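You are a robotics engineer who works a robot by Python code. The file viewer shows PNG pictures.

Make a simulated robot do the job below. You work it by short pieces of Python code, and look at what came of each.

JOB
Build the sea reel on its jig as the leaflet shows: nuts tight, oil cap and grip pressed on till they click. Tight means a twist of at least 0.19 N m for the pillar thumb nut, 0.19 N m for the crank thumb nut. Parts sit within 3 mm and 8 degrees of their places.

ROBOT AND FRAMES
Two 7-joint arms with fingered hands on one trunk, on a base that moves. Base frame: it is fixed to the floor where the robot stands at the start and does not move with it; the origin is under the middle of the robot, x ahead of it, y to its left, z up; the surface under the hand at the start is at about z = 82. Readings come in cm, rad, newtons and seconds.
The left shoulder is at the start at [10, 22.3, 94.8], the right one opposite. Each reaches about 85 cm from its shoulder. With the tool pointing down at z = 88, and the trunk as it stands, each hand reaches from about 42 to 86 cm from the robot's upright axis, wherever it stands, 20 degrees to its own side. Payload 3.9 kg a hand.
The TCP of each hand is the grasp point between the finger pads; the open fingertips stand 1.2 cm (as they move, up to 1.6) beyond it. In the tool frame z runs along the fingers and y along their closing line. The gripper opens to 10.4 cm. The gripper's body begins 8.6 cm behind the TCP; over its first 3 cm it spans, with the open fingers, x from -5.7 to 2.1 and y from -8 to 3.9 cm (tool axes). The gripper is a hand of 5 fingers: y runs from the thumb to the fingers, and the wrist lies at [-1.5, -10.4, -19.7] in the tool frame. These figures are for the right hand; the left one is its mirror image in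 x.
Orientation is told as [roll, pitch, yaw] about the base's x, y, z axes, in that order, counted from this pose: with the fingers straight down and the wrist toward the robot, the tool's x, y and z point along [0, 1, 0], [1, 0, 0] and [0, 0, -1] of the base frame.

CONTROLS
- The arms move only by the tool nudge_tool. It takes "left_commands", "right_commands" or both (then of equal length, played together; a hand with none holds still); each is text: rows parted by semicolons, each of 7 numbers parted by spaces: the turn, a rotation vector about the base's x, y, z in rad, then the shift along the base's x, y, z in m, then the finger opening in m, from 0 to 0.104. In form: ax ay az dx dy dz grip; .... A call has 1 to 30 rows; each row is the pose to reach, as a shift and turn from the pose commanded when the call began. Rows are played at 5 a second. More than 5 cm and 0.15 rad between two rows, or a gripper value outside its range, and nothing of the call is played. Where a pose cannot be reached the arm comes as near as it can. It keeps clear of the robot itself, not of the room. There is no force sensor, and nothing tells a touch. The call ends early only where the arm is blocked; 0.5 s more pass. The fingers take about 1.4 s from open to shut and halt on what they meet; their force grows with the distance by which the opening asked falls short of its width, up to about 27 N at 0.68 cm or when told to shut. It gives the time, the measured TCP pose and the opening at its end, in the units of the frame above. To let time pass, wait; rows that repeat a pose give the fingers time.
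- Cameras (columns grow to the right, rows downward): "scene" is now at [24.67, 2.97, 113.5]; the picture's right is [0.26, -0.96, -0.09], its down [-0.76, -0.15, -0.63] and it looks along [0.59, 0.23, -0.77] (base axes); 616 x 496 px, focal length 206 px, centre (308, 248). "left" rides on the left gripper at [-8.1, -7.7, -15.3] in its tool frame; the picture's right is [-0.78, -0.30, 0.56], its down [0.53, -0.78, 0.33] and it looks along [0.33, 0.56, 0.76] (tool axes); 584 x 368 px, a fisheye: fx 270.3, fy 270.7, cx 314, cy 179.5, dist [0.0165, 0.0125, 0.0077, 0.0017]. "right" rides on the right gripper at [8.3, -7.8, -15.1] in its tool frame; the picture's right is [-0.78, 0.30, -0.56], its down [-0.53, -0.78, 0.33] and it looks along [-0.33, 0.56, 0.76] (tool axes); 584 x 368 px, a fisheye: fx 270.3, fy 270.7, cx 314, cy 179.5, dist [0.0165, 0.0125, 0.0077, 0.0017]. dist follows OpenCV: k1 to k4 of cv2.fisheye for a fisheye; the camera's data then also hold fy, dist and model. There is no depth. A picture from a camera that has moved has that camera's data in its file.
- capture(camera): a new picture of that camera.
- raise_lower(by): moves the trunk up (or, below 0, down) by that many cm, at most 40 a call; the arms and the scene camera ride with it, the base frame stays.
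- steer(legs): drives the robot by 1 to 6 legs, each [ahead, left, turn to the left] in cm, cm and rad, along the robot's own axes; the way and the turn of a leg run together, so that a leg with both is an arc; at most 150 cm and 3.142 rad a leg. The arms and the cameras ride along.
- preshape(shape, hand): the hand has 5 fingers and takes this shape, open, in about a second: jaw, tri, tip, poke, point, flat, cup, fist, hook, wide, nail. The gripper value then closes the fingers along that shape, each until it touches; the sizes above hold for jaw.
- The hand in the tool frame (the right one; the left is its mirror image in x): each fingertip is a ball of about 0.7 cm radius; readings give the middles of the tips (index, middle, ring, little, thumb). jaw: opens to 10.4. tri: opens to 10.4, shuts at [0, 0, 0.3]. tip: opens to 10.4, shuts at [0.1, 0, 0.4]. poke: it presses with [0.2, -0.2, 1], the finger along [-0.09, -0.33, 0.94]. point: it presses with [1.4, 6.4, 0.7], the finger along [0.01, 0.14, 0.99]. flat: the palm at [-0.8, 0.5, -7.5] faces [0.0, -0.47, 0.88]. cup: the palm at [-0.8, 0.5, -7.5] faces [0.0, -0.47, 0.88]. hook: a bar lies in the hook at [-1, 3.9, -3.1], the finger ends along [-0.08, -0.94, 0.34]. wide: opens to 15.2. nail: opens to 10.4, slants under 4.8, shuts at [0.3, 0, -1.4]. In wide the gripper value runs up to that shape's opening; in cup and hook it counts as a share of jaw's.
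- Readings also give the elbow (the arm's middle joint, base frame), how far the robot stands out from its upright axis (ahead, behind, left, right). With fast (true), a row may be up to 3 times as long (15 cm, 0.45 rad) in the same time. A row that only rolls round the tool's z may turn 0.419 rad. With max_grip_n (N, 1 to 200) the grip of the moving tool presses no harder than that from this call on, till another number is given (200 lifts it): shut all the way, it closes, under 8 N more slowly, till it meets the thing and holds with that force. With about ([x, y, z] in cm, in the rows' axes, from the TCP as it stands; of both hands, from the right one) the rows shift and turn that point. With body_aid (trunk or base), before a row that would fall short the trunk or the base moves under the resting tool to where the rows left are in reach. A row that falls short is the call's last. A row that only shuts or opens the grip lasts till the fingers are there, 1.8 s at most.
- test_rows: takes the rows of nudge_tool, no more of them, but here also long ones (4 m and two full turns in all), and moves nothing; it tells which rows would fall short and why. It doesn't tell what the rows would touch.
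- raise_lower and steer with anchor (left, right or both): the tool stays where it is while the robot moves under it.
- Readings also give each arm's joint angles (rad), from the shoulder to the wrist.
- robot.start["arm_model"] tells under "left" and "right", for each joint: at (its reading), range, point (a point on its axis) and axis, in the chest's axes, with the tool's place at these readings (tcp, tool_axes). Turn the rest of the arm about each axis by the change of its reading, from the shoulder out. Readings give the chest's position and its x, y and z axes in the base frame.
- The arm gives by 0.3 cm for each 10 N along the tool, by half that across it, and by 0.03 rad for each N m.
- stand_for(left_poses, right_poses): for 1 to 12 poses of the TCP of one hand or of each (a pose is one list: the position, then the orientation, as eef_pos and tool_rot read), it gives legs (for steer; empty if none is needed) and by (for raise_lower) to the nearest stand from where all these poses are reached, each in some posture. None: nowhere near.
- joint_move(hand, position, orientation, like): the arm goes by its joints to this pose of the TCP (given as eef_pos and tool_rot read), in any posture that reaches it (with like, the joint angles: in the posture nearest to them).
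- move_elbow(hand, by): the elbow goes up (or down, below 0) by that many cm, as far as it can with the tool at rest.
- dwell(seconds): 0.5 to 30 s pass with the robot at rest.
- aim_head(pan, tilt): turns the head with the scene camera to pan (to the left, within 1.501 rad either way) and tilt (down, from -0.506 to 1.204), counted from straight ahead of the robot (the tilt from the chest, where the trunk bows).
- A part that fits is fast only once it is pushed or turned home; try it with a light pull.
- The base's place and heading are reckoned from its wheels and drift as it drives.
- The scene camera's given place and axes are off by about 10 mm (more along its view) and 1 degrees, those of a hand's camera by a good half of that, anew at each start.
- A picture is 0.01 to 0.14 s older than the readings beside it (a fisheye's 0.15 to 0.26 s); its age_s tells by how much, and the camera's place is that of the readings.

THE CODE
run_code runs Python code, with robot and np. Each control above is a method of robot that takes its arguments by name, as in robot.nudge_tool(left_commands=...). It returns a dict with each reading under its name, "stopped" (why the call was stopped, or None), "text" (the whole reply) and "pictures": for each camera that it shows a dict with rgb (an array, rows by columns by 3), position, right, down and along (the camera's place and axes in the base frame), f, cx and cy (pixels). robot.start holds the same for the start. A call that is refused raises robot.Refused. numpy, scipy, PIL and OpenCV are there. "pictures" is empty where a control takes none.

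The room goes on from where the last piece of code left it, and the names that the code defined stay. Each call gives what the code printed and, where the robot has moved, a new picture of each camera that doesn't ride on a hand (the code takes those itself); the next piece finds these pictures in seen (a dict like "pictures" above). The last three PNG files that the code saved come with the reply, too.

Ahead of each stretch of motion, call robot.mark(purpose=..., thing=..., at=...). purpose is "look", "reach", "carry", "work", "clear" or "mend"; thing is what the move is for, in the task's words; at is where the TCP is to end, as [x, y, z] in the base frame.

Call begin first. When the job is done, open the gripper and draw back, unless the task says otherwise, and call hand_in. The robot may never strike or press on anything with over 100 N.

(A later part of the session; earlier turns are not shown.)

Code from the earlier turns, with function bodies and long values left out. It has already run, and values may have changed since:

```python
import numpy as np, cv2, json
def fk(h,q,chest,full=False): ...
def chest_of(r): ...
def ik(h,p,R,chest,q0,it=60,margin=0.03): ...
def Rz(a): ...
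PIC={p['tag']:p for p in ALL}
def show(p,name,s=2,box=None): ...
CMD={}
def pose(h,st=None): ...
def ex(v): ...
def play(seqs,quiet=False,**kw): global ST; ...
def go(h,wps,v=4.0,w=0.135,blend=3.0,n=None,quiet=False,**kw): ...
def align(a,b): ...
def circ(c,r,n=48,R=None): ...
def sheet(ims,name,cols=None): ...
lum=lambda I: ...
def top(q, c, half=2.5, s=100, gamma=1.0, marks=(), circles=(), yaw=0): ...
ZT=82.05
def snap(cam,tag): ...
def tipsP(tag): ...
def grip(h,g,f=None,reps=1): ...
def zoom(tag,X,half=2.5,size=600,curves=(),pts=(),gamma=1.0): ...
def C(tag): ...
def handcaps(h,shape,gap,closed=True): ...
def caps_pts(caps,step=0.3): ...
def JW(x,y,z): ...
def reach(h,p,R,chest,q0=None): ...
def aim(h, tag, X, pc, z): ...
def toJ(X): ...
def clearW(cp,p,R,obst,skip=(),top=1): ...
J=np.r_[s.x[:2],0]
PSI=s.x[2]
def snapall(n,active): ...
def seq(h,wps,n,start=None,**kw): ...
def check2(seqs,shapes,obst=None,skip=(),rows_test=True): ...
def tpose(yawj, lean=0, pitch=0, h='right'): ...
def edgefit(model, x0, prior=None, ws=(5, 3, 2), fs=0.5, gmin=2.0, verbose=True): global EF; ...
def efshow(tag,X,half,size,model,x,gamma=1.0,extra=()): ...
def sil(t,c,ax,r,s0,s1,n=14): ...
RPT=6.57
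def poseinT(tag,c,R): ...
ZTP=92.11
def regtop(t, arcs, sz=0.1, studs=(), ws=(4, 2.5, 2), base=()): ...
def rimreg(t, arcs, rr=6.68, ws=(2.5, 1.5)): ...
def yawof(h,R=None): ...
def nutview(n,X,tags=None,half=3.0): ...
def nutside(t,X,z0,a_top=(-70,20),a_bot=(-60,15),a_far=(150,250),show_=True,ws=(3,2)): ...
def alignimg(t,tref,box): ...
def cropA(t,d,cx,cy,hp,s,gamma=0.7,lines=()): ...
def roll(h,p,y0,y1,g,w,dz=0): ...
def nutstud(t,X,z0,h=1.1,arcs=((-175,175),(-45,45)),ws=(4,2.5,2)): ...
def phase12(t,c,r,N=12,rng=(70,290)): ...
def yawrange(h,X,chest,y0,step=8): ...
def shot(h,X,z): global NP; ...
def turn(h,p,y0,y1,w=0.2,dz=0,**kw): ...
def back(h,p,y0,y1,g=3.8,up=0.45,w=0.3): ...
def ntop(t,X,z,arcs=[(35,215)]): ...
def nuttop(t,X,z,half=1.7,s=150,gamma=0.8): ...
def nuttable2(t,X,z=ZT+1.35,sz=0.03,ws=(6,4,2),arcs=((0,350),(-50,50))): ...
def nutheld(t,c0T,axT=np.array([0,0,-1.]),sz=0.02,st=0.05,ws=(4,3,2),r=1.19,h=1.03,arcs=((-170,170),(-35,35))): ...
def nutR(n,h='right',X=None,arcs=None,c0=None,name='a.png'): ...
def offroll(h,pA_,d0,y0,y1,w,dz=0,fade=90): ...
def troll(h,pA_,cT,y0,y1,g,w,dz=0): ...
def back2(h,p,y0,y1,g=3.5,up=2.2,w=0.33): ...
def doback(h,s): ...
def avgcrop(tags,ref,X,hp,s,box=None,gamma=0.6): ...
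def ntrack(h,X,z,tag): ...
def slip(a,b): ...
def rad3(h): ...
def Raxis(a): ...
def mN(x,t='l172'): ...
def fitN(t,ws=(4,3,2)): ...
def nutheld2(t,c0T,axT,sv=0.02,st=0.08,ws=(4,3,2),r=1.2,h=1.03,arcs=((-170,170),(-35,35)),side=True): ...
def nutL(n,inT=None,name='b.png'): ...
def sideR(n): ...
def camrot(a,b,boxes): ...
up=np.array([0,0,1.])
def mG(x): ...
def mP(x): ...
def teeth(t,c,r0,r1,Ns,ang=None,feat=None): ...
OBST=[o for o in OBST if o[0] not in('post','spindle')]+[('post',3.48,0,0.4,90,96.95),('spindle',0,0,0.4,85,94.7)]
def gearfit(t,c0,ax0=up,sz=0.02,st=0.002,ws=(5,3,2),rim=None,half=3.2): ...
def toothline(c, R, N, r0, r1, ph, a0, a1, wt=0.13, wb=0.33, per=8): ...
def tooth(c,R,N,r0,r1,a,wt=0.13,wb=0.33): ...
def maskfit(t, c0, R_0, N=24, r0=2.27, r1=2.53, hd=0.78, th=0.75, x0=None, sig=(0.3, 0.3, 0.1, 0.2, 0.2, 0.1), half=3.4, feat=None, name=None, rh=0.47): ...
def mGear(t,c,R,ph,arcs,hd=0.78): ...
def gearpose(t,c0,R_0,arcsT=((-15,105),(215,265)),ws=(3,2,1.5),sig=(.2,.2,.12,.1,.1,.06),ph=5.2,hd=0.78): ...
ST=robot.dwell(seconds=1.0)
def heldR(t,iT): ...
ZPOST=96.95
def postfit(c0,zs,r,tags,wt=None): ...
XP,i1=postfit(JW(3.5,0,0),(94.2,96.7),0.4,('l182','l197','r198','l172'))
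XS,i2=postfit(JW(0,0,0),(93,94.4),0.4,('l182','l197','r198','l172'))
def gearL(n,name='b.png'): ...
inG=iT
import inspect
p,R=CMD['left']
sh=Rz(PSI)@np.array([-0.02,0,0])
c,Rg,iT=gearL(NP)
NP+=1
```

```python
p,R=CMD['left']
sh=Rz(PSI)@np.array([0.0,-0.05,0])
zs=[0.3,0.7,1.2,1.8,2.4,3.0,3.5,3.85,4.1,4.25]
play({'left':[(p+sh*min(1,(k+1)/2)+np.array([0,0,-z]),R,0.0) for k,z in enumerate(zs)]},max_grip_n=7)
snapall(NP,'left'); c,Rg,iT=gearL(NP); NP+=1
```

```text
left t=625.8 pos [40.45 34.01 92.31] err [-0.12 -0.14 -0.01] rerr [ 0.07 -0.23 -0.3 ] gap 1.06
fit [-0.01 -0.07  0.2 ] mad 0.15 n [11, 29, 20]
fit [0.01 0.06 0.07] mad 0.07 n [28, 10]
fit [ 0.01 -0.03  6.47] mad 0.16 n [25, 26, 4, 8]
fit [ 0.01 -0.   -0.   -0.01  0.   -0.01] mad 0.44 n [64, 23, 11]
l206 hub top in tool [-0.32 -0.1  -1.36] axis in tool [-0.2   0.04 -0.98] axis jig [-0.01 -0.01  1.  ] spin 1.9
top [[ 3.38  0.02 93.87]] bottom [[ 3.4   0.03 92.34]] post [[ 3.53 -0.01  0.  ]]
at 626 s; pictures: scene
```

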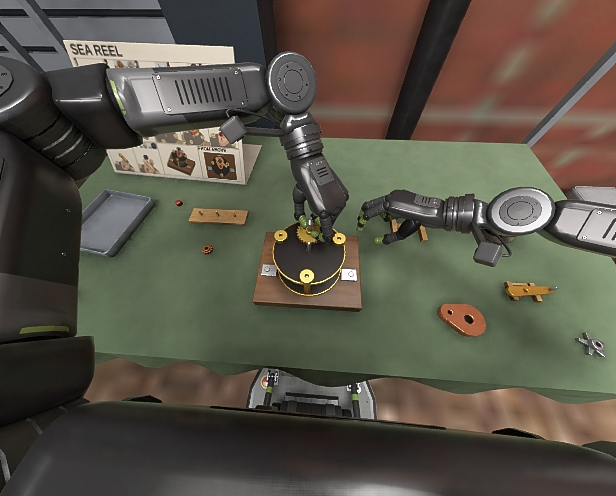

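View /workdir/runs/start0/b.png

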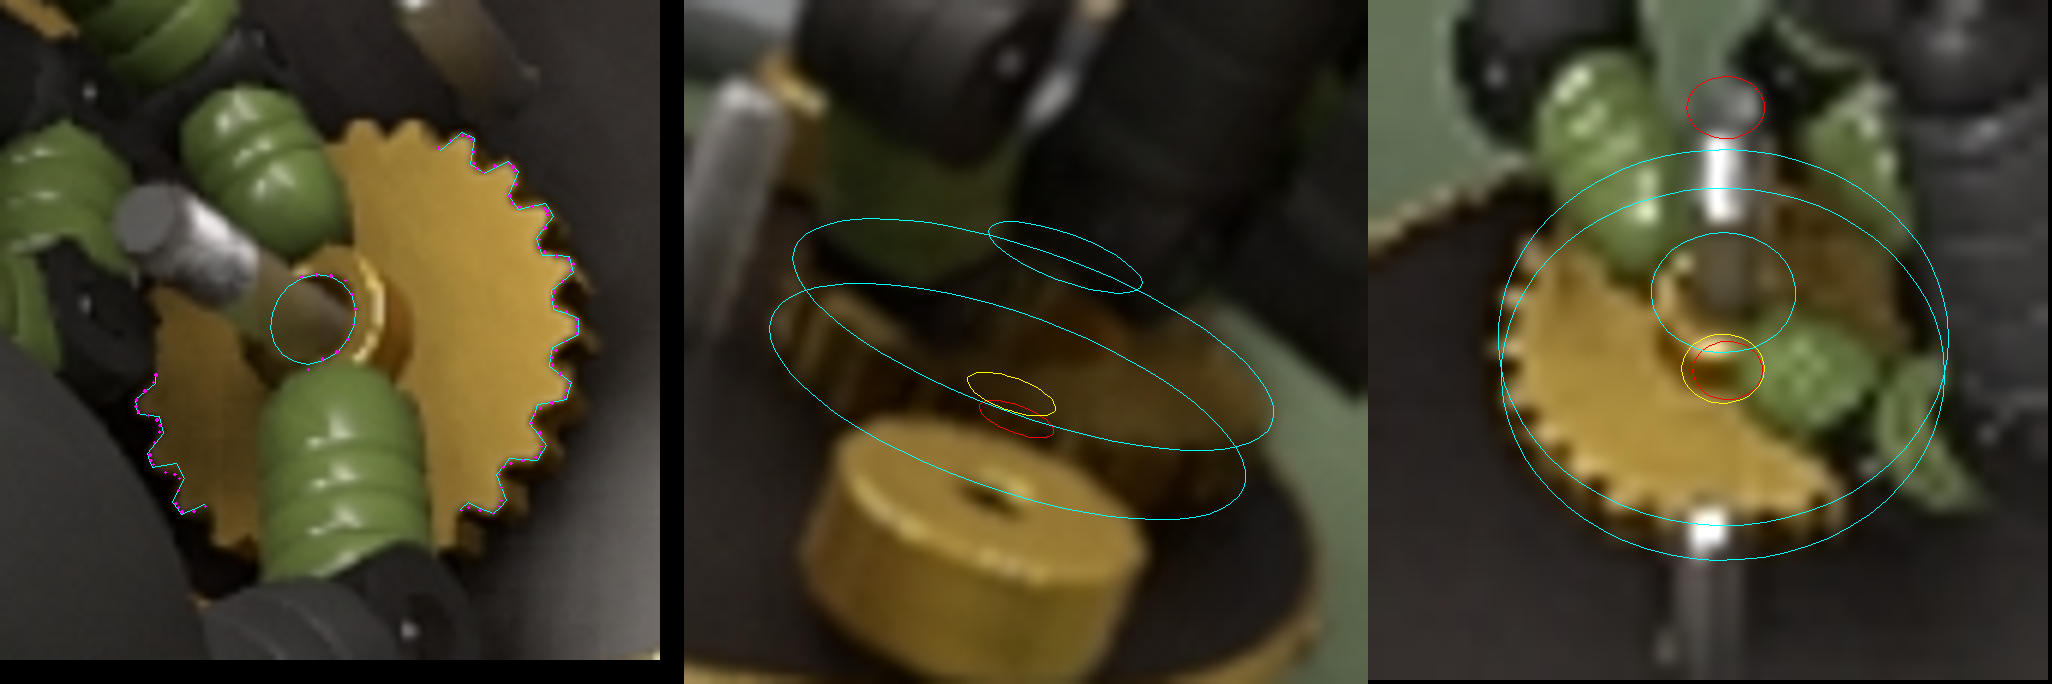

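```python
OBST.append(('gear',3.48,0,2.55,92,92.87)); OBST.append(('ghub',3.48,0,0.8,92,93.65))
chest=chest_of(ST) if len(inspect.signature(chest_of).parameters)==1 else None
pcL=np.array([-0.27,-0.07,-1.42])
XSw=JW(-0.02,-0.05,0)
for yaw in (-110,-100,-90,-80,-70):
  for lean in (0,6,12):
    R=tpose(yaw,lean,h='left'); out=[]
    for g in (2.0,3.3):
        cp=caps_pts(handcaps('left','nail',g),0.3); p=XSw+[0,0,ZTP+0.66]-R@pcL
        out.append(clearW(cp,p,R,OBST,skip=('top',),top=2))
    print(yaw,lean,out)
```

```text
-110 0 [[(-0.32, 'nL', 'tprox'), (-0.07, 'post', 'rtip')], [(-0.95, 'nL', 'tprox'), (-0.07, 'post', 'rtip')]]
-110 6 [[(-0.31, 'nL', 'tprox'), (-0.24, 'post', 'rtip')], [(-0.95, 'nL', 'tprox'), (-0.24, 'post', 'rtip')]]
-110 12 [[(-0.3, 'nL', 'tprox'), (-0.2, 'post', 'rtip')], [(-0.94, 'nL', 'tprox'), (-0.2, 'post', 'rtip')]]
-100 0 [[(-0.5, 'post', 'lmid'), (-0.24, 'nL', 'tprox')], [(-0.8, 'nL', 'tprox'), (-0.5, 'post', 'lmid')]]
-100 6 [[(-0.75, 'post', 'rtip'), (-0.27, 'nL', 'tprox')], [(-0.84, 'nL', 'tprox'), (-0.75, 'post', 'rtip')]]
-100 12 [[(-0.77, 'post', 'rtip'), (-0.31, 'nL', 'tprox')], [(-0.88, 'nL', 'tprox'), (-0.77, 'post', 'rtip')]]
-90 0 [[(-0.68, 'post', 'lmid'), (0.16, 'nL', 'tprox')], [(-0.68, 'post', 'lmid'), (-0.19, 'nL', 'tprox')]]
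-90 6 [[(-0.78, 'post', 'rmid'), (0.1, 'nL', 'tprox')], [(-0.78, 'post', 'rmid'), (-0.25, 'nL', 'tprox')]]
-90 12 [[(-1.03, 'post', 'rmid'), (0.02, 'nL', 'tprox')], [(-1.03, 'post', 'rmid'), (-0.31, 'nL', 'tprox')]]
-80 0 [[(-0.57, 'post', 'rmid'), (0.18, 'spindle', 'mmid')], [(-0.57, 'post', 'rmid'), (-0.2, 'nR', 'imid')]]
-80 6 [[(-0.86, 'post', 'rmid'), (0.14, 'nR', 'imid')], [(-0.86, 'post', 'rmid'), (-0.25, 'nR', 'imid')]]
-80 12 [[(-1.08, 'post', 'rmid'), (0.09, 'nR', 'imid')], [(-1.08, 'post', 'rmid'), (-0.3, 'nR', 'imid')]]
-70 0 [[(-0.78, 'post', 'rmid'), (0.02, 'nR', 'imid')], [(-0.78, 'post', 'rmid'), (-0.42, 'nR', 'imid')]]
-70 6 [[(-1.04, 'post', 'rmid'), (0.02, 'nR', 'imid')], [(-1.04, 'post', 'rmid'), (-0.42, 'nR', 'imid')]]
-70 12 [[(-1.05, 'post', 'rmid'), (-0.1, 'ghub', 'rprox')], [(-1.05, 'post', 'rmid'), (-0.43, 'nR', 'imid')]]
at 626 s; pictures: none, as the robot has not moved
```

```python
chest=chest_of(ST)
for yaw,leans in ((-90,(-10,-20,-28)),(-84,(-10,-20,-28)),(-96,(-20,-28)),(84,(0,8,14)),(90,(0,8,14)),(75,(8,))):
  for lean in leans:
    R=tpose(yaw,lean,h='left'); out=[]
    for g in (2.0,2.7):
        cp=caps_pts(handcaps('left','nail',g),0.3); p=XSw+[0,0,ZTP+0.62+0.15]-R@pcL
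        out.append(clearW(cp,p,R,OBST,skip=('top',),top=3))
    q,e=reach('left',p,R,chest)
    print(yaw,lean,out,round(e,2),q)
```

```text
-90 -10 [[(-0.31, 'post', 'lmid'), (0.13, 'spindle', 'mmid'), (0.26, 'nL', 'tprox')], [(-0.31, 'post', 'lmid'), (0.06, 'nL', 'tprox'), (0.13, 'spindle', 'mmid')]] 0.0 [ 2.37  0.66 -2.09  2.33  1.74 -0.52 -0.05]
-90 -20 [[(0.1, 'spindle', 'mmid'), (0.35, 'nL', 'tprox'), (0.38, 'post', 'lmid')], [(0.1, 'spindle', 'mmid'), (0.17, 'nL', 'tprox'), (0.38, 'post', 'lmid')]] 0.0 [ 2.43  0.64 -2.13  2.44  1.31 -0.5   0.3 ]
-90 -28 [[(0.1, 'spindle', 'mmid'), (0.43, 'nL', 'tprox'), (0.56, 'gear', 'ttip')], [(0.1, 'spindle', 'mmid'), (0.25, 'nL', 'tprox'), (0.72, 'gear', 'ttip')]] 0.68 [ 1.47  0.68 -1.15  2.48  1.14 -1.3   0.03]
-84 -10 [[(-0.44, 'post', 'lmid'), (0.13, 'spindle', 'mmid'), (0.49, 'nR', 'imid')], [(-0.44, 'post', 'lmid'), (0.13, 'spindle', 'mmid'), (0.3, 'nR', 'imid')]] 0.0 [ 2.45  0.62 -2.16  2.36  1.61 -0.47  0.19]
-84 -20 [[(0.1, 'spindle', 'mmid'), (0.23, 'post', 'lmid'), (0.55, 'gear', 'itip')], [(0.1, 'spindle', 'mmid'), (0.23, 'post', 'lmid'), (0.39, 'nR', 'imid')]] 0.0 [ 2.45  0.61 -2.13  2.46  1.18 -0.56  0.54]
-84 -28 [[(0.1, 'spindle', 'mmid'), (0.55, 'gear', 'itip'), (0.67, 'nR', 'imid')], [(0.1, 'spindle', 'mmid'), (0.47, 'nR', 'imid'), (0.67, 'nL', 'tprox')]] 1.12 [ 1.46  0.62 -1.14  2.48  1.09 -1.4   0.15]
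-96 -20 [[(0.04, 'nL', 'tprox'), (0.1, 'spindle', 'mmid'), (0.38, 'gear', 'ttip')], [(-0.2, 'nL', 'tprox'), (0.1, 'spindle', 'mmid'), (0.51, 'post', 'lmid')]] 0.0 [ 2.37  0.68 -2.09  2.41  1.48 -0.5   0.02]
-96 -28 [[(0.1, 'spindle', 'mmid'), (0.11, 'nL', 'tprox'), (0.39, 'gear', 'ttip')], [(-0.13, 'nL', 'tprox'), (0.1, 'spindle', 'mmid'), (0.53, 'gear', 'ttip')]] 0.14 [ 1.48  0.73 -1.17  2.48  1.2  -1.2  -0.09]
84 0 [[(0.27, 'spindle', 'mmid'), (0.35, 'nL', 'imid'), (0.45, 'gear', 'itip')], [(0.17, 'nL', 'imid'), (0.27, 'spindle', 'mmid'), (0.59, 'gear', 'itip')]] 0.01 [ 2.62 -0.16 -2.15  1.93  2.32 -1.44  2.96]
84 8 [[(0.43, 'nL', 'imid'), (0.45, 'gear', 'itip'), (0.46, 'spindle', 'mmid')], [(0.25, 'nL', 'imid'), (0.46, 'spindle', 'mmid'), (0.59, 'gear', 'itip')]] 0.0 [ 2.16  0.02 -1.77  2.    1.93 -1.88 -2.89]
84 14 [[(0.45, 'gear', 'itip'), (0.5, 'nL', 'imid'), (0.59, 'spindle', 'ttip')], [(0.31, 'nL', 'imid'), (0.6, 'gear', 'itip'), (0.62, 'spindle', 'mmid')]] 0.0 [ 2.14  0.01 -1.75  2.05  1.86 -1.92 -2.78]
90 0 [[(0.28, 'spindle', 'mmid'), (0.46, 'nR', 'tprox'), (0.55, 'gear', 'ttip')], [(0.28, 'spindle', 'mmid'), (0.29, 'nR', 'tprox'), (0.44, 'nL', 'imid')]] 0.01 [ 2.15  0.03 -1.79  1.89  2.05 -1.89 -2.95]
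90 8 [[(0.46, 'spindle', 'mmid'), (0.54, 'nR', 'tprox'), (0.56, 'gear', 'ttip')], [(0.37, 'nR', 'tprox'), (0.46, 'spindle', 'mmid'), (0.56, 'nL', 'imid')]] 0.0 [ 2.14  0.01 -1.77  1.96  1.97 -1.9  -2.82]
90 14 [[(0.57, 'gear', 'ttip'), (0.59, 'nR', 'tprox'), (0.59, 'spindle', 'ttip')], [(0.43, 'nR', 'tprox'), (0.63, 'nL', 'imid'), (0.63, 'spindle', 'mmid')]] 0.0 [ 2.13 -0.   -1.75  2.01  1.91 -1.93 -2.71]
75 8 [[(0.17, 'nL', 'imid'), (0.19, 'gear', 'itip'), (0.45, 'spindle', 'mmid')], [(-0.05, 'nL', 'imid'), (0.29, 'gear', 'itip'), (0.45, 'spindle', 'mmid')]] 0.0 [ 2.09  0.05 -1.7   2.07  1.82 -1.95 -2.97]
at 626 s; pictures: none, as the robot has not moved
```

```python
print(ST['left_fingertips'],ST['left_finger_gap'])
for t in ['l%d'%k for k in range(196,207)]:
    if t in PIC: print(t,PIC[t]['st']['left_finger_gap'],PIC[t]['st']['left_fingertips'])
am=robot.start['arm_model']['left']
print([ (j['range']) for j in (am['joints'] if isinstance(am,dict) and 'joints' in am else am)])
q=ST['left_joint angles']
for yaw in (-139,-172,-204.5,-237):
    R=tpose(yaw,10,h='left'); p=np.array([37.06,58.75,ZT+0.62])-R@pcL
    q,e=ik('left',p,R,chest,q,it=100); print(yaw,round(e,2),q,fk('left',q,chest,True)[2][3])
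```

```text
[[-0.32, 1.19, -1.29], [0.92, -0.25, -5.77], [2.7, -0.47, -6.59], [3.73, -0.47, -6.99], [-0.23, -1.4, -1.52]] 1.06
l196 1.37 [[-0.98, 1.34, 0.39], [0.91, 1.31, 0.34], [2.53, -0.37, -6.57], [3.69, -0.62, -7.02], [-0.23, -1.79, 0.26]]
l197 3.33 [[-0.95, 2.58, 0.4], [0.89, 2.5, 0.39], [2.54, -0.71, -5.56], [3.58, -0.82, -6.2], [0.07, -2.55, 0.33]]
l198 9.82 [[-0.24, 5.81, 0.3], [0.93, -0.34, -4.21], [2.54, -0.71, -5.56], [3.58, -0.82, -6.2], [-0.06, -5.87, 0.24]]
l199 2.72 [[-0.18, 2.07, -1.4], [0.88, -0.4, -4.74], [2.54, -0.71, -5.56], [3.71, -0.76, -6.26], [-0.23, -2.09, -1.62]]
l200 1.48 [[-0.3, 1.28, -1.46], [0.88, -0.4, -4.74], [2.54, -0.71, -5.56], [3.57, -0.73, -6.23], [-0.28, -1.51, -1.59]]
l201 1.1 [[-0.32, 1.19, -1.29], [0.83, -0.28, -5.68], [2.49, -0.5, -6.29], [3.7, -0.59, -6.97], [-0.26, -1.41, -1.57]]
l202 1.06 [[-0.32, 1.19, -1.29], [0.92, -0.25, -5.77], [2.49, -0.43, -6.54], [3.73, -0.47, -6.99], [-0.26, -1.41, -1.57]]
l203 1.06 [[-0.32, 1.19, -1.29], [0.92, -0.25, -5.77], [2.7, -0.47, -6.59], [3.73, -0.47, -6.99], [-0.23, -1.4, -1.52]]
l204 1.06 [[-0.32, 1.19, -1.29], [0.92, -0.25, -5.77], [2.7, -0.47, -6.59], [3.73, -0.47, -6.99], [-0.23, -1.4, -1.52]]
l205 1.06 [[-0.32, 1.19, -1.29], [0.92, -0.25, -5.77], [2.7, -0.47, -6.59], [3.73, -0.47, -6.99], [-0.23, -1.4, -1.52]]
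l206 1.06 [[-0.32, 1.19, -1.29], [0.92, -0.25, -5.77], [2.7, -0.47, -6.59], [3.73, -0.47, -6.99], [-0.23, -1.4, -1.52]]
Traceback (most recent call last):
  File "code280", line 5, in <module>
    print([ (j['range']) for j in (am['joints'] if isinstance(am,dict) and 'joints' in am else am)])
             ~^^^^^^^^^
TypeError: string indices must be integers, not 'str'
at 626 s; pictures: none, as the robot has not moved
```

```python
print(am.keys(), am.get('range') if isinstance(am,dict) else None)
q=ST['left_joint angles']
for yaw in (-139,-172,-204.5,-237):
    R=tpose(yaw,10,h='left'); p=np.array([37.06,58.75,ZT+0.62])-R@pcL
    q,e=ik('left',p,R,chest,q,it=100); print(yaw,round(e,2),q,fk('left',q,chest,True)[2][3])
p,R=CMD['left']
for g in (1.1,2.6):
  for dz in (-0.15,1,2,3,4):
    print(g,dz,clearW(caps_pts(handcaps('left','nail',g,False),0.3),pose('left')[0]+[0,0,dz],R,OBST,skip=('top','gear','ghub'),top=3))
```

```text
dict_keys(['at', 'range', 'point', 'axis', 'slides', 'tcp', 'tool_axes']) [[-1.15192, 2.96706], [-0.40143, 2.56563], [-2.56563, 2.56563], [0.03491, 2.51327], [-2.86234, 2.86234], [-2.00713, 2.00713], [-3.00197, 3.00197]]
-139 0.0 [ 1.79  0.99 -1.87  1.71  2.2  -1.6  -1.72] [ 21.34  77.16 107.6 ]
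-172 0.0 [ 1.8   0.85 -1.88  1.74  2.05 -1.79 -2.07] [ 25.06  74.9  107.95]
-204.5 0.0 [ 1.81  0.79 -1.9   1.89  1.84 -1.91 -2.4 ] [ 26.83  73.53 108.42]
-237 0.0 [ 1.84  0.78 -1.93  2.11  1.57 -1.95 -2.76] [ 26.85  73.47 109.  ]
1.1 -0.15 [(0.02, 'post', 'ttip'), (1.04, 'nR', 'mprox'), (1.27, 'spindle', 'itip')]
1.1 1 [(0.02, 'post', 'ttip'), (1.3, 'spindle', 'itip'), (2.05, 'nR', 'imid')]
1.1 2 [(0.02, 'post', 'ttip'), (1.65, 'spindle', 'itip'), (2.75, 'nR', 'imid')]
1.1 3 [(0.02, 'post', 'ttip'), (2.28, 'spindle', 'itip'), (3.57, 'nR', 'imid')]
1.1 4 [(0.37, 'post', 'ttip'), (3.05, 'spindle', 'itip'), (4.45, 'nR', 'imid')]
2.6 -0.15 [(0.15, 'post', 'mmid'), (1.04, 'nR', 'mprox'), (1.2, 'spindle', 'itip')]
2.6 1 [(0.15, 'post', 'mmid'), (1.21, 'spindle', 'itip'), (1.77, 'nR', 'imid')]
2.6 2 [(0.16, 'post', 'mmid'), (1.51, 'spindle', 'itip'), (2.54, 'nR', 'imid')]
2.6 3 [(0.68, 'post', 'mmid'), (2.15, 'spindle', 'itip'), (3.4, 'nR', 'imid')]
2.6 4 [(0.97, 'post', 'ttip'), (2.95, 'spindle', 'itip'), (4.32, 'nR', 'imid')]
at 626 s; pictures: none, as the robot has not moved
```

```python
p,R=CMD['left']; pm=pose('left')[0]
dR=Rz(np.radians(-3.4)); cg=pm+R@iT[0]
p1=p+(dR-np.eye(3))@(pm-cg)+[0,0,-0.14]; R1=dR@R
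robot.mark(purpose='carry',thing='big gear',at=list(map(float,p1)))
play({'left':[(0.5*(p+p1),Rz(np.radians(-1.7))@R,0.0),(p1,R1,0.0)]},max_grip_n=7)
snap('left','l%d'%NP); NP+=1
robot.mark(purpose='clear',thing='big gear',at=list(map(float,p1+[0,0,5.5])))
grip('left',2.5)
RP_=tpose(-179.5,10,h='left'); pP=np.array([37.06,58.75,ZT+0.62])-RP_@pcL
s1=seq('left',[(p1+[0,0,4.2],R1,2.5)],3,v=1.6)
s2=seq('left',[(p1+[0,0,6.0],R1,2.6),(p1+[-0.5,8,6.2],None,3.0),(pP+[0,-1.0,8],RP_,3.3),(pP+[0,0,2.2],RP_,3.3)],None,start=s1[-1],v=3.6,blend=2.0)
check2({'left':s1+s2},{'left':('nail',2.6,False),'right':('tri',3.3)},skip=('gear','ghub','top'))
```

```text
left t=626.4 pos [40.46 34.   92.27] err [-0.1  -0.15  0.09] rerr [0.03 0.01 0.17] gap 1.07
left t=627.9 pos [40.56 33.97 92.3 ] err [-0.   -0.18  0.12] rerr [ 0.25 -0.17  0.06] gap 2.83
tips [-0.18, 1.98, -1.25] [-0.17, -2.29, -1.61]
15 rows {'left': (0.13, 'post', 'mmid', 0), 'right': (99,), 'both': (6.3, 0)}
every row is in reach
at 628 s; pictures: scene
```

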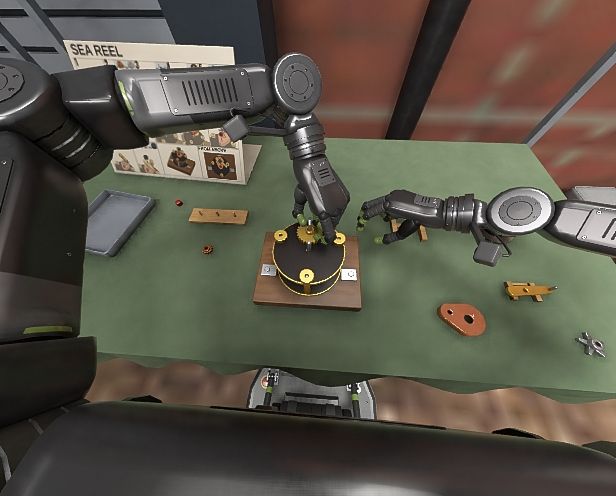

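```python
play({'left':s1})
snapall(NP,'left'); nG=NP; NP+=1
robot.mark(purpose='reach',thing='pinion',at=list(map(float,pP)))
play({'left':s2})
snapall(NP,'left'); nPn=NP; NP+=1
t='l%d'%nG; regtop(t,[(15,50),(90,165),(195,250)])
cg=JW(3.45,0,ZTP+1.53)
c,Rg,_,im=gearpose(t,cg,Rz(PSI+np.radians(-1.5)),arcsT=((-60,100),),sig=(.2,.2,.15,.01,.01,.08)); print(toJ(c))
t='l%d'%nPn
sheet([im,zoom(t,np.array([37.06,58.75,82.8]),2.8,700,curves=[(circ(np.array([37.06,58.75,83.09]),0.46),'red'),(circ(np.array([37.06,58.75,82.8]),1.22),'red')]),zoom('r%d'%nG,cg,4,700)],'a.png')
```

```text
left t=629.4 pos [40.6  34.07 96.3 ] err [ 0.04 -0.08 -0.08] rerr [ 0.12 -0.06  0.17] gap 2.58
left t=632.7 pos [37.07 58.52 83.43] err [ 0.08 -0.2   0.01] rerr [-0.21  0.02  0.02] gap 3.19
fit [-0.16 -0.1   0.01] mad 0.15 n [14, 30, 20]
fit [-0.06  0.04  0.07 -0.   -0.    0.06] mad 0.35 n [87, 12]
l208 hub top in tool [ 0.56 -0.27  2.56] axis in tool [-0.2   0.03 -0.98] axis jig [-0.  0.  1.] spin 1.7
[[ 3.4   0.05 93.71]]
at 633 s; pictures: scene, a.png
```

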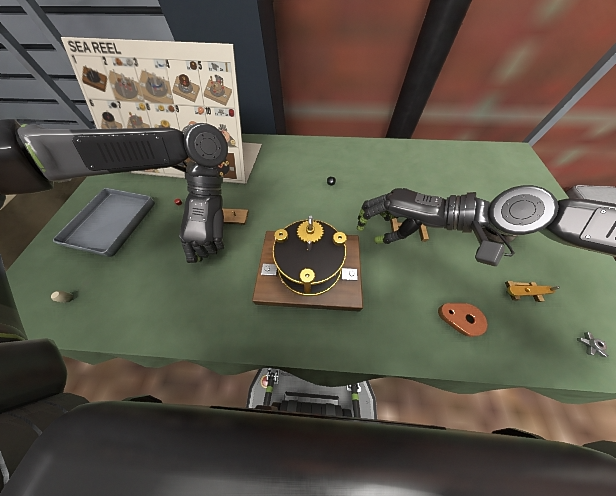

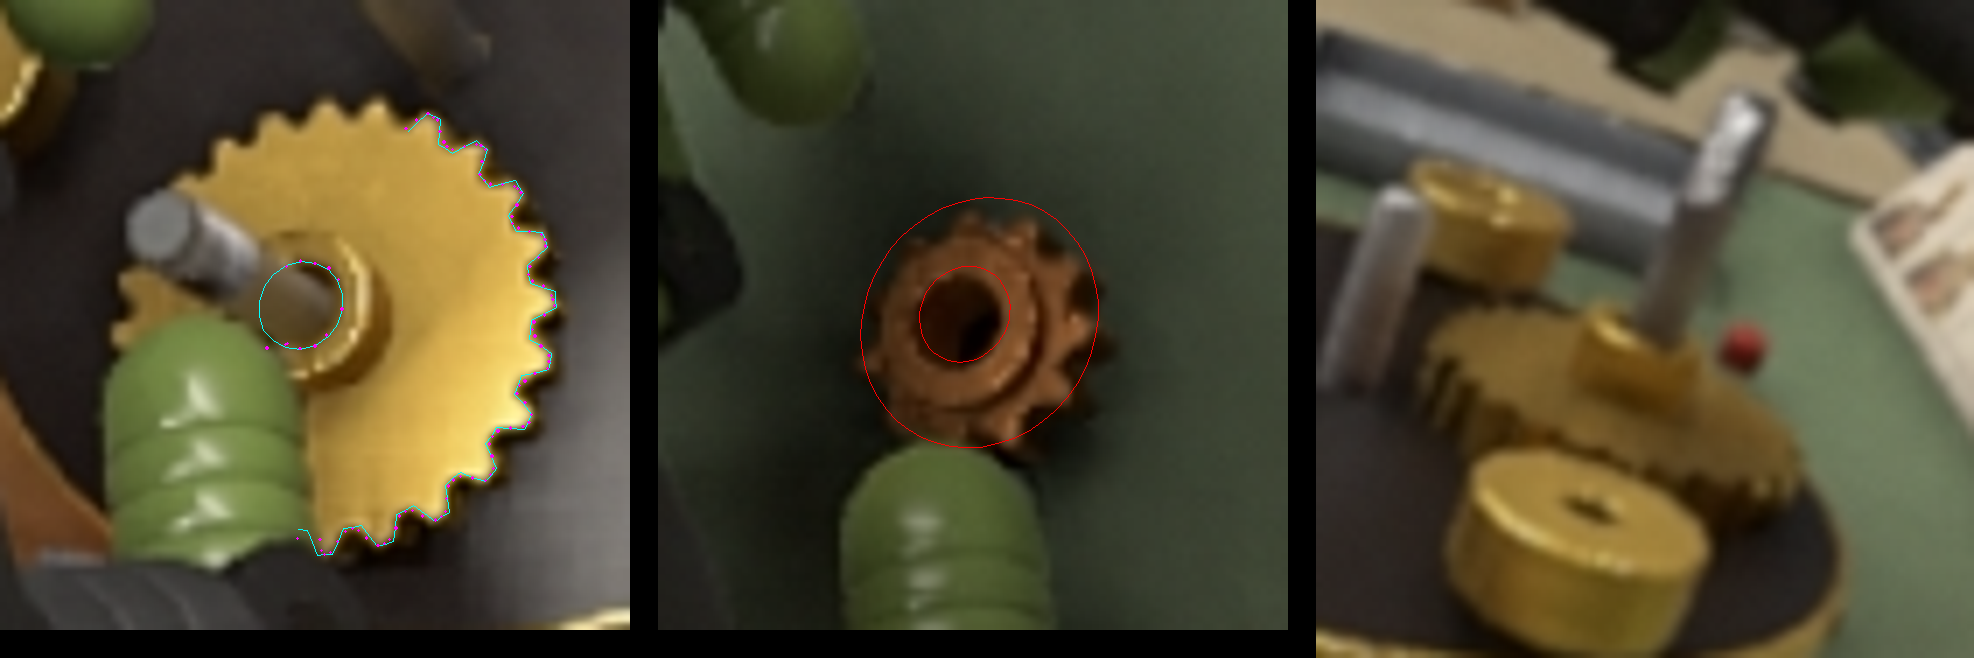

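```python
show(top(C('l%d'%nPn),[37.06,58.75,82.8],2.0,200,gamma=0.7,yaw=PSI),'a.png') if False else sheet([top(C('l%d'%nPn),[37.06,58.75,82.8],2.0,200,gamma=0.7,yaw=PSI)],'a.png')
```

```text
at 633 s; pictures: a.png
```

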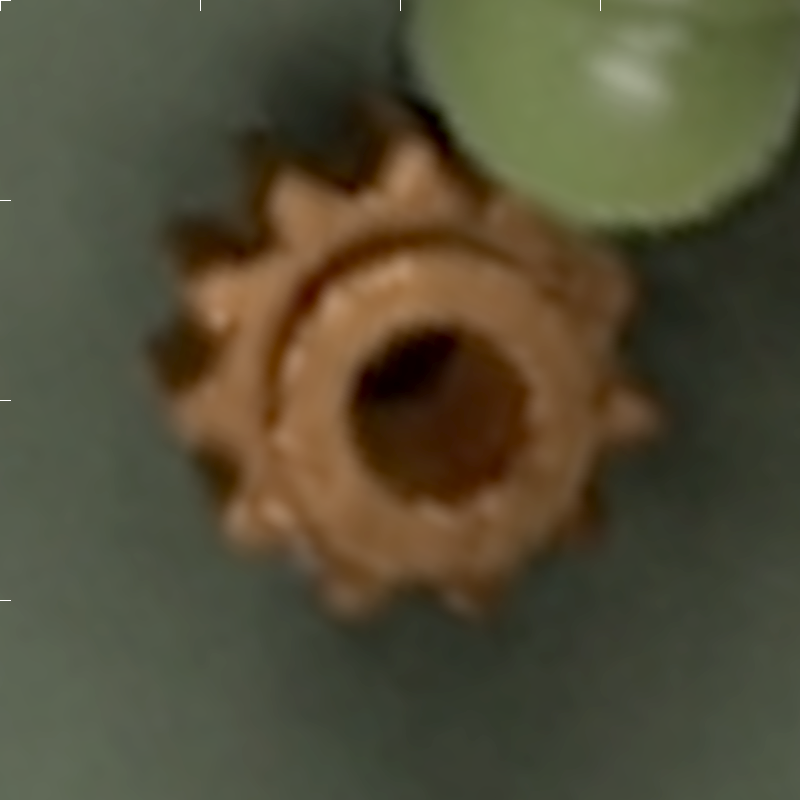

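```python
def mPin(t,c,R,arcs,hd=0.3,feat=None):
    return [(t,np.vstack(toothline(c-hd*R[:,2],R,11,0.98,1.23,0,a0,a1,wt=0.1,wb=0.3)),feat,0) for a0,a1 in arcs]+[(t,circ(c,0.46,24,R),lum,1)]
def pinpose(t,c0,R_0,arcs,sig=(.2,.2,.03,.005,.005,.1),ws=(3,2,1.5)):
    m=lambda x:mPin(t,c0+x[:3],ex(x[3:6])@R_0,arcs,feat=lambda I:I[...,0].astype(float))
    x=edgefit(m,np.zeros(6),prior=lambda x:x/np.array(sig),ws=ws,gmin=1)
    c=c0+x[:3]; R=ex(x[3:6])@R_0; iT=poseinT(t,c,R); print(t,'hub top',c,'in tool',iT[0],'axis in tool',np.round(iT[1][:,2],3),'axis jig',np.round(Rz(-PSI)@R[:,2],3),'spin',np.round(np.degrees(np.arctan2(R[1,0],R[0,0])-PSI),1))
    return c,R,iT,efshow(t,c-0.3*up,2.2,700,m,x,gamma=0.8)
t='l%d'%nPn
c0=np.array([37.06,58.75,83.09])+Rz(PSI)@[0.11,-0.06,0]
cP,RPn,iT,im=pinpose(t,c0,Rz(PSI),[(-5,270)]); sheet([im],'a.png')
print(ST['left_fingertips'])
```

```text
fit [-0.05 -0.04 -0.01  0.   -0.   -0.01] mad 0.45 n [66, 25]
l209 hub top [37.13 58.67 83.08] in tool [-0.11 -0.12  0.34] axis in tool [-0.17  0.   -0.98] axis jig [-0. -0.  1.] spin -0.6
[[-0.22, 2.3, -1.3], [0.96, -0.35, -4.66], [2.52, -0.73, -5.63], [3.59, -0.76, -6.25], [-0.25, -2.37, -1.53]]
at 633 s; pictures: a.png
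```

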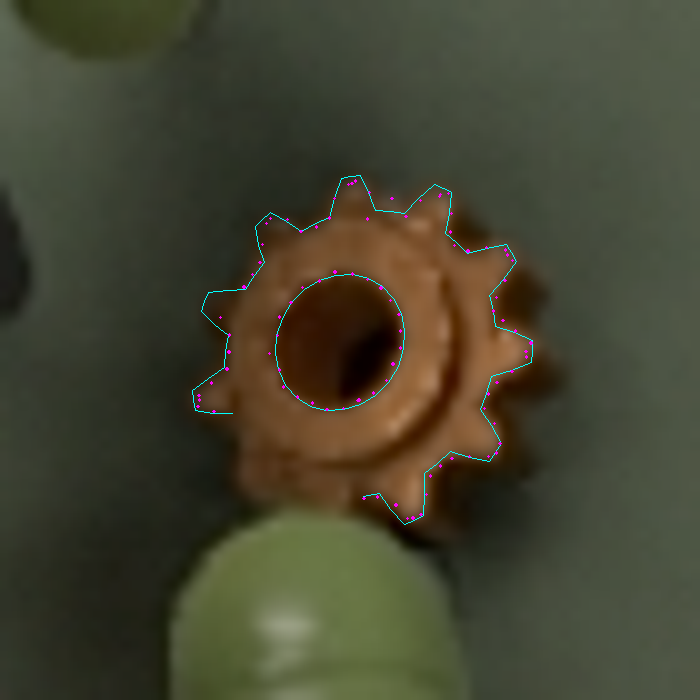

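```python
p,R=CMD['left']
z=ZT+0.62-(R@pcL)[2]
pg=aim('left',t,cP,pcL,z); print(pg,p)
robot.mark(purpose='reach',thing='pinion',at=list(map(float,pg)))
play({'left':[(p+(pg-p)*np.array([a,a,b]),R,3.3) for a,b in ((0.7,0.4),(1,0.75),(1,0.93),(1,1))]},max_grip_n=5)
snap('left','l%d'%NP); t='l%d'%NP; NP+=1
cP2,RPn,iT,im=pinpose(t,cP,RPn,[(20,150),(210,270)]); print(tipsP(t)[[0,4]])
sheet([im,zoom(t,cP,3.5,700)],'a.png')
```

```text
[37.01 58.87 81.25] [36.99 58.72 83.42]
left t=633.9 pos [37.09 58.71 81.27] err [ 0.08 -0.16  0.02] rerr [-0.21  0.02  0.02] gap 3.21
fit [ 0.05  0.19 -0.01  0.   -0.    0.01] mad 0.40 n [31, 16, 25]
l210 hub top [37.18 58.86 83.07] in tool [-0.43 -0.08 -1.74] axis in tool [-0.17  0.   -0.99] axis jig [-0. -0.  1.] spin 0.3
[[34.86 58.32 82.61]
 [39.54 59.06 82.86]]
at 634 s; pictures: scene, a.png
```

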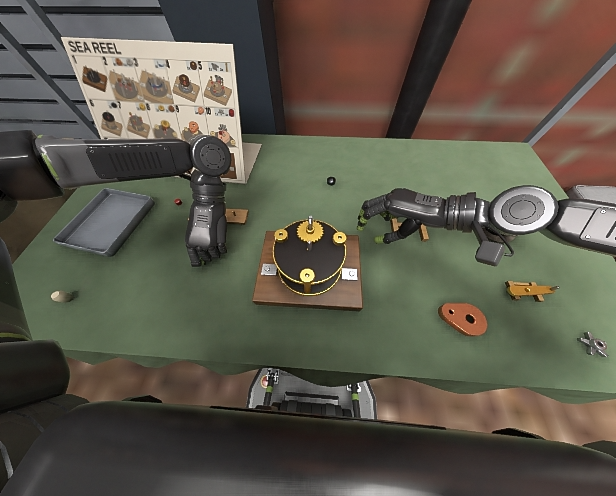

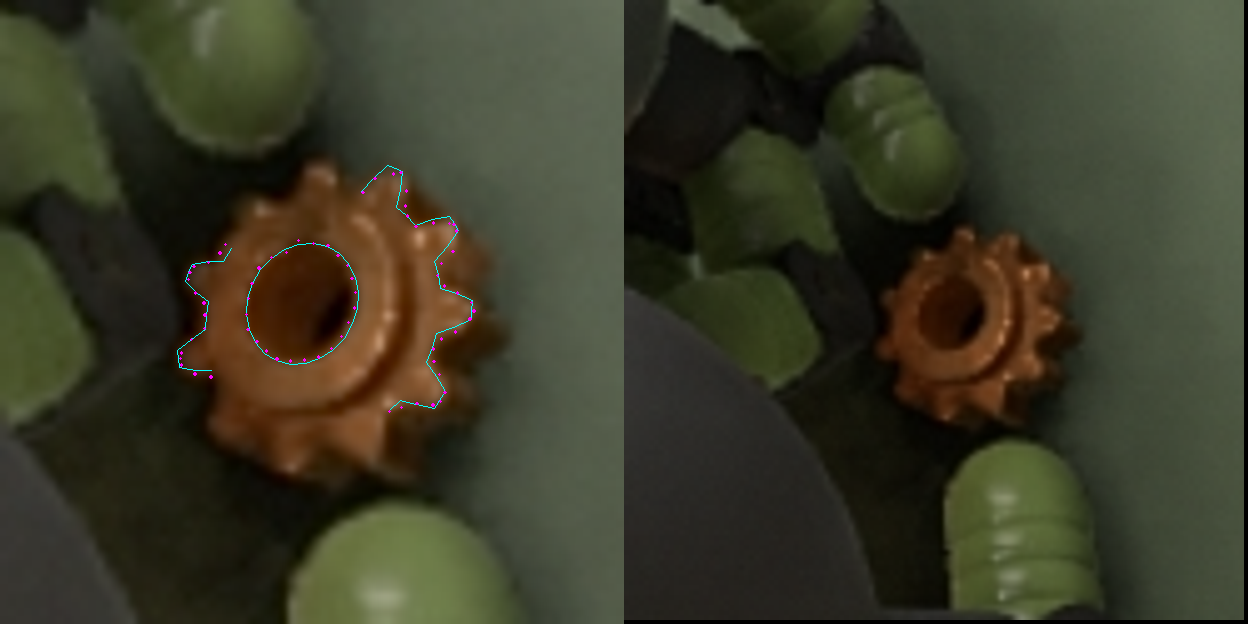

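```python
grip('left',0.0,6,3)
p,R=CMD['left']
robot.mark(purpose='carry',thing='pinion',at=list(map(float,p+[0,0,2.0])))
play({'left':[(p+[0,0,z],R,0.0) for z in (0.4,1.1,1.9)]},max_grip_n=6)
snap('left','l%d'%NP); t='l%d'%NP; NP+=1
c,Rn,iT,im=pinpose(t,*heldR(t,iT),[(20,150),(210,270)],sig=(.2,.2,.15,.06,.06,.1),ws=(5,3,2,1.5)); print(ST['left_fingertips'])
sheet([im,zoom(t,c,3.5,700)],'b.png')
```

```text
left t=635.1 pos [37.14 58.68 81.23] err [ 0.13 -0.19 -0.02] rerr [-0.21  0.02  0.02] gap 1.68
tips [-0.39, 1.42, -1.31] [-0.19, -1.82, -1.42]
left t=636.1 pos [37.06 58.8  83.2 ] err [ 0.05 -0.07  0.05] rerr [-0.27  0.01  0.02] gap 1.6
fit [ 0.05  0.12 -0.03  0.02 -0.   -0.02] mad 0.35 n [32, 15, 25]
l211 hub top [37.2  59.01 84.88] in tool [-0.53 -0.14 -1.68] axis in tool [-0.15  0.01 -0.99] axis jig [-0.01 -0.02  1.  ] spin -0.8
[[-0.3, 1.44, -1.3], [0.85, -0.44, -5.41], [2.48, -0.65, -6.15], [3.6, -0.62, -6.64], [-0.24, -1.77, -1.5]]
at 636 s; pictures: scene, b.png
```

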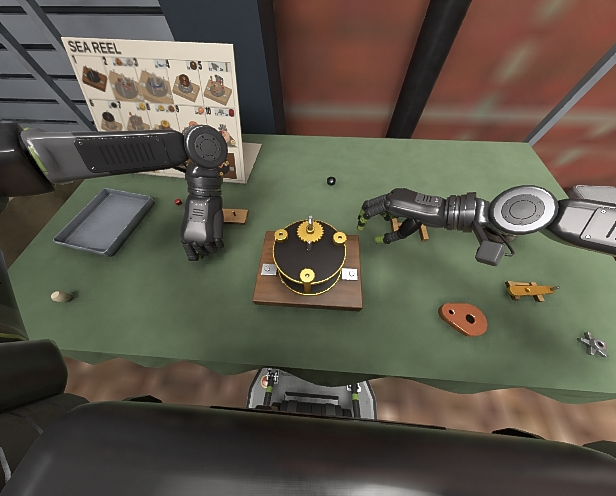

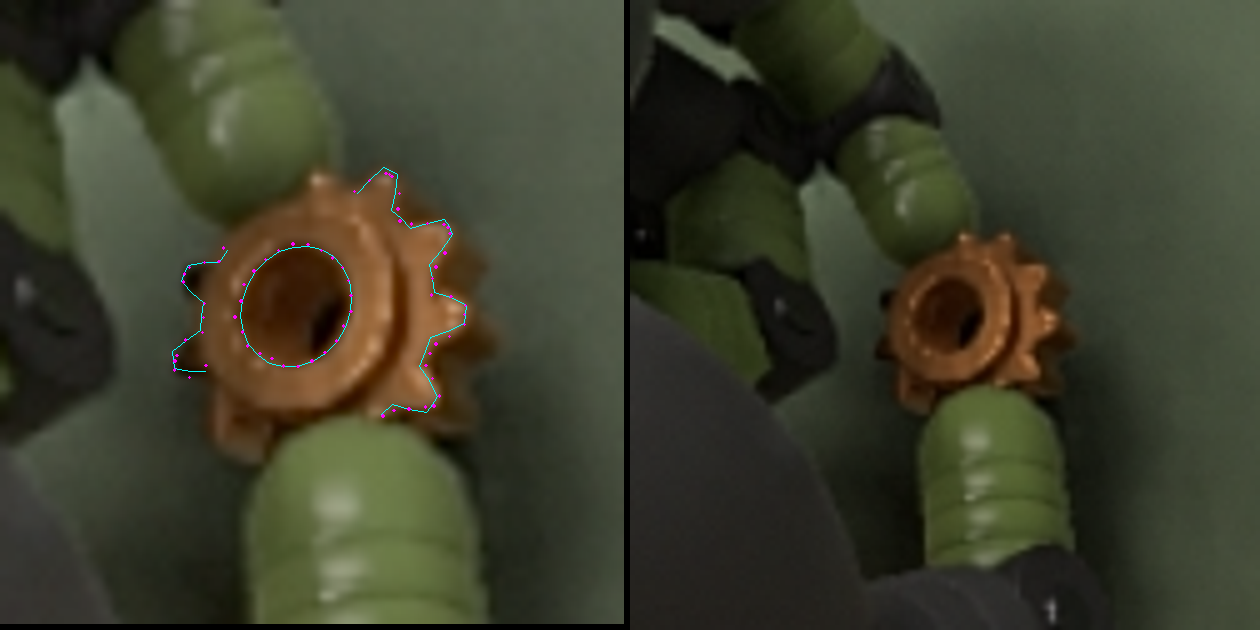

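```python
inP=iT
p,R=CMD['left']
Rh=tpose(-275.6,10,h='left')
Rh=align(Rh@inP[1][:,2],up)@Rh
ph_=XSw+[0,0,94.7+0.55+1.05]-Rh@inP[0]
print(ph_)
s=seq('left',[(p+[0,-1,7],tpose(-195,10,h='left'),0),(ph_+Rz(PSI)@[-0.8,12,2.6],tpose(-240,10,h='left'),0),(ph_+Rz(PSI)@[-0.5,2.5,2.0],Rh,0),(ph_,Rh,0)],None,v=3.2,w=0.125,blend=2.0)
check2({'left':s},{'left':('nail',1.8,True),'right':('tri',3.3)})
q=ST['left_joint angles']
for r_ in s[::2]+[s[-1],(ph_-[0,0,3.1],Rh)]:
    q,e=ik('left',r_[0],r_[1],chest,q,it=100); print(round(e,2),q,toJ(r_[0]+r_[1]@inP[0]))
```

```text
[36.97 33.59 94.56]
16 rows {'left': (1.02, 'spindle', 'ttip', 15), 'right': (99,), 'both': (10.9, 15)}
every row is in reach
0.0 [ 1.96  0.81 -1.97  1.8   2.09 -1.85 -2.2 ] [[ 3.99 25.02 86.9 ]]
0.0 [ 2.06  0.76 -1.92  1.88  2.12 -1.97 -2.29] [[ 3.64 23.55 92.28]]
0.0 [ 2.13  0.65 -1.89  1.98  2.16 -1.98 -2.35] [[ 2.2  19.83 94.47]]
0.0 [ 2.2   0.53 -1.86  2.05  2.19 -1.97 -2.43] [[ 0.75 16.09 96.63]]
0.0 [ 2.25  0.41 -1.79  2.09  2.22 -1.98 -2.52] [[-0.65 12.34 98.68]]
0.0 [ 2.25  0.29 -1.74  2.08  2.16 -1.98 -2.66] [[-0.69  8.57 98.68]]
0.0 [ 2.25  0.18 -1.7   2.07  2.08 -1.98 -2.81] [[-0.58  4.8  98.45]]
0.0 [ 2.21  0.07 -1.69  2.02  1.99 -1.97 -2.9 ] [[-0.21  0.91 97.06]]
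0.0 [ 2.19  0.03 -1.7   1.99  1.98 -1.96 -2.89] [[-0.02 -0.05 96.3 ]]
0.0 [ 2.14  0.02 -1.76  2.01  1.92 -1.91 -2.86] [[-0.02 -0.05 93.2 ]]
at 636 s; pictures: scene
```

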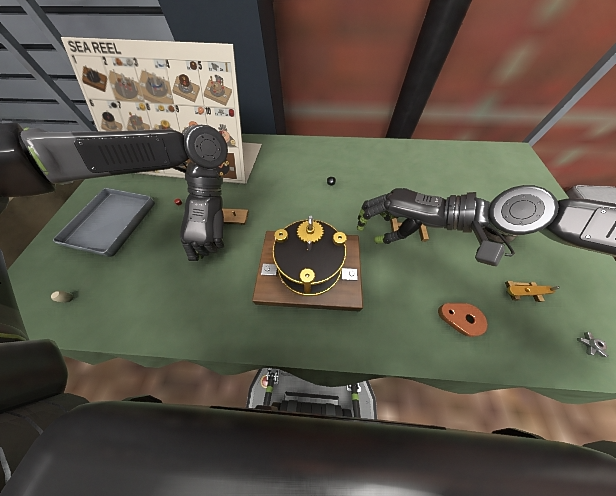

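```python
robot.mark(purpose='carry',thing='pinion',at=list(map(float,ph_)))
play({'left':s},max_grip_n=6); print(ST['left_joint angles'])
snapall(NP,'left'); n=NP; NP+=1
tl,tr,ts='l%d'%n,'r%d'%n,'s%d'%n
sheet([zoom(tl,XSw+[0,0,94],9,800,curves=[(circ(J+[0,0,ZTP],RPT,90),'cyan')]),zoom(tr,XSw+[0,0,95],4,600),zoom(ts,XSw+[0,0,95],4,600)],'a.png')
```

```text
left t=639.8 pos [36.95 33.3  94.57] err [-0.02 -0.29  0.01] rerr [-0.1   0.09 -0.14] gap 1.57
[2.293, 0.005, -1.766, 1.976, 2.032, -1.869, -2.941]
at 640 s; pictures: scene, a.png
```

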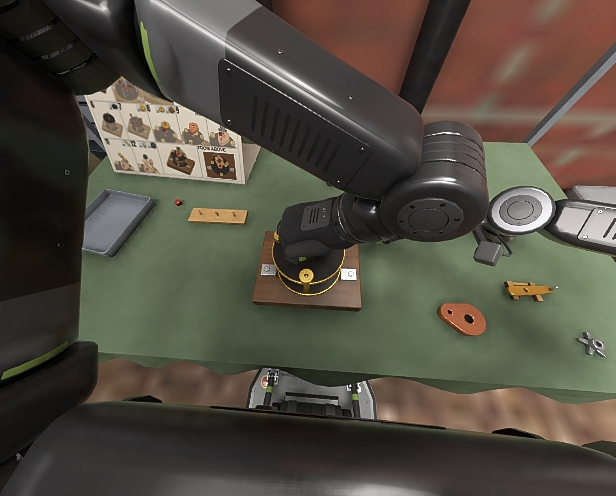

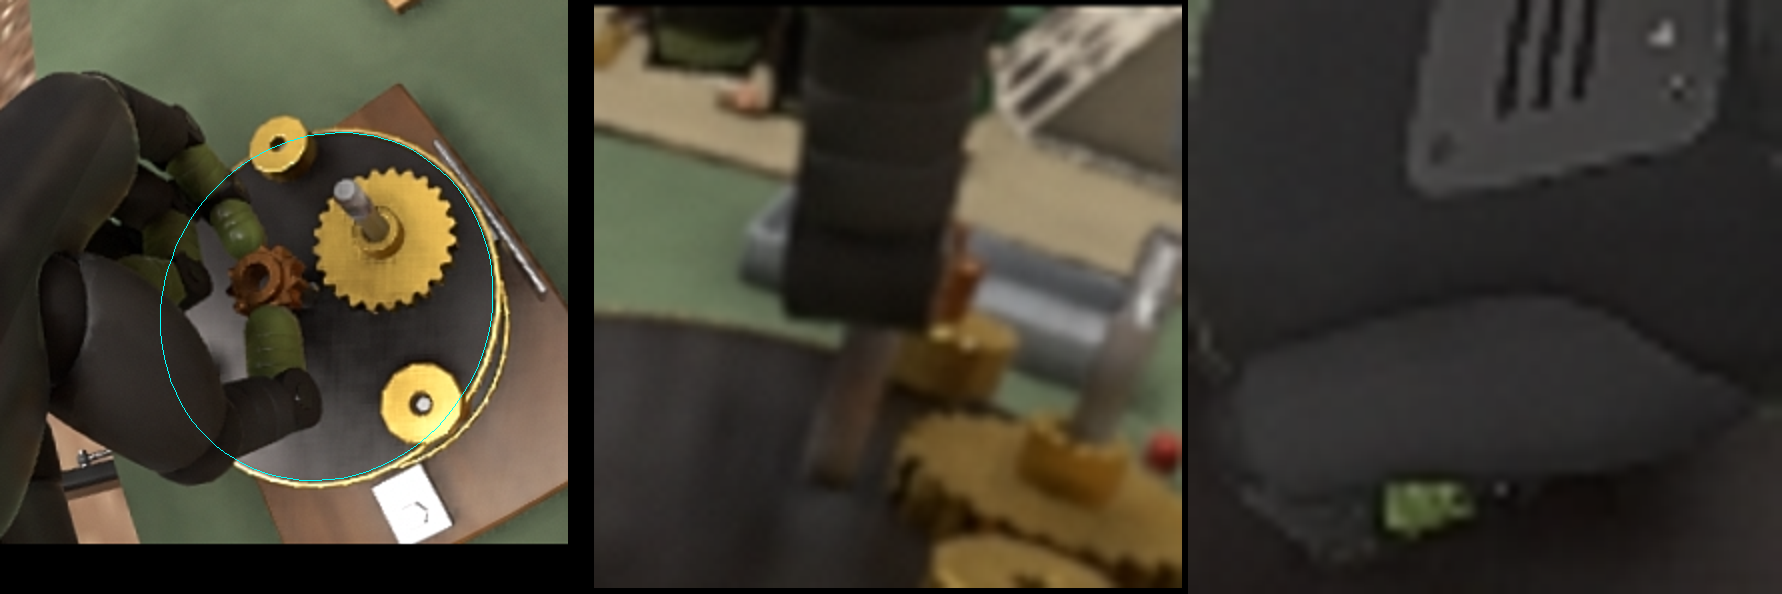

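```python
def pinL(n,name='b.png'):
    tl,tr='l%d'%n,'r%d'%n
    im0=regtop(tl,[(-55,50),(-135,-95),(88,108)]); regtop(tr,[(-160,-90),(-50,-25)])
    c0,R_0=heldR(tl,inP)
    c,R,iT,im=pinpose(tl,c0,R_0,[(20,150),(210,270)],sig=(.15,.15,.05,.04,.04,.08)); b=c-1.05*R[:,2]; print('top',toJ(c),'bottom',toJ(b))
    cg,Rg,_,im2=gearpose(tl,JW(3.45,0,ZTP+1.53),Rz(PSI+np.radians(1.7)),arcsT=((-100,130),),sig=(.2,.2,.03,.01,.01,.05)); print('gear',toJ(cg))
    cv=[(circ(XSw+[0,0,94.7],0.4),'red'),(circ(XSw+[0,0,ZTP],0.4),'red'),(circ(c-0.3*R[:,2],1.2,60,R),'cyan'),(circ(b,1.2,60,R),'cyan'),(circ(b,0.46,60,R),'yellow')]
    sheet([im0,im,zoom(tr,XSw+[0,0,94],3.3,700,curves=cv)],name); return c,R,iT
c,Rn,iT=pinL(n)
```

```text
fit [-0.06  0.07 -0.03] mad 0.15 n [42, 16, 8]
fit [ 0.01 -0.02 -0.02] mad 0.11 n [28, 10]
fit [-0.02 -0.04 -0.01 -0.06  0.    0.02] mad 0.34 n [31, 14, 20]
l212 hub top [37.19 33.17 96.21] in tool [-0.51 -0.18 -1.68] axis in tool [-0.15  0.07 -0.99] axis jig [0.01 0.06 1.  ] spin -95.9
top [[-0.13 -0.31 96.21]] bottom [[-0.15 -0.37 95.16]]
fit [-0.05  0.06  0.03  0.   -0.   -0.  ] mad 0.47 n [119, 15]
l212 hub top in tool [-3.59  0.54  1.35] axis in tool [-0.14  0.01 -0.99] axis jig [-0. -0.  1.] spin 1.5
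gear [[ 3.41  0.07 93.67]]
at 640 s; pictures: none, as the robot has not moved
```

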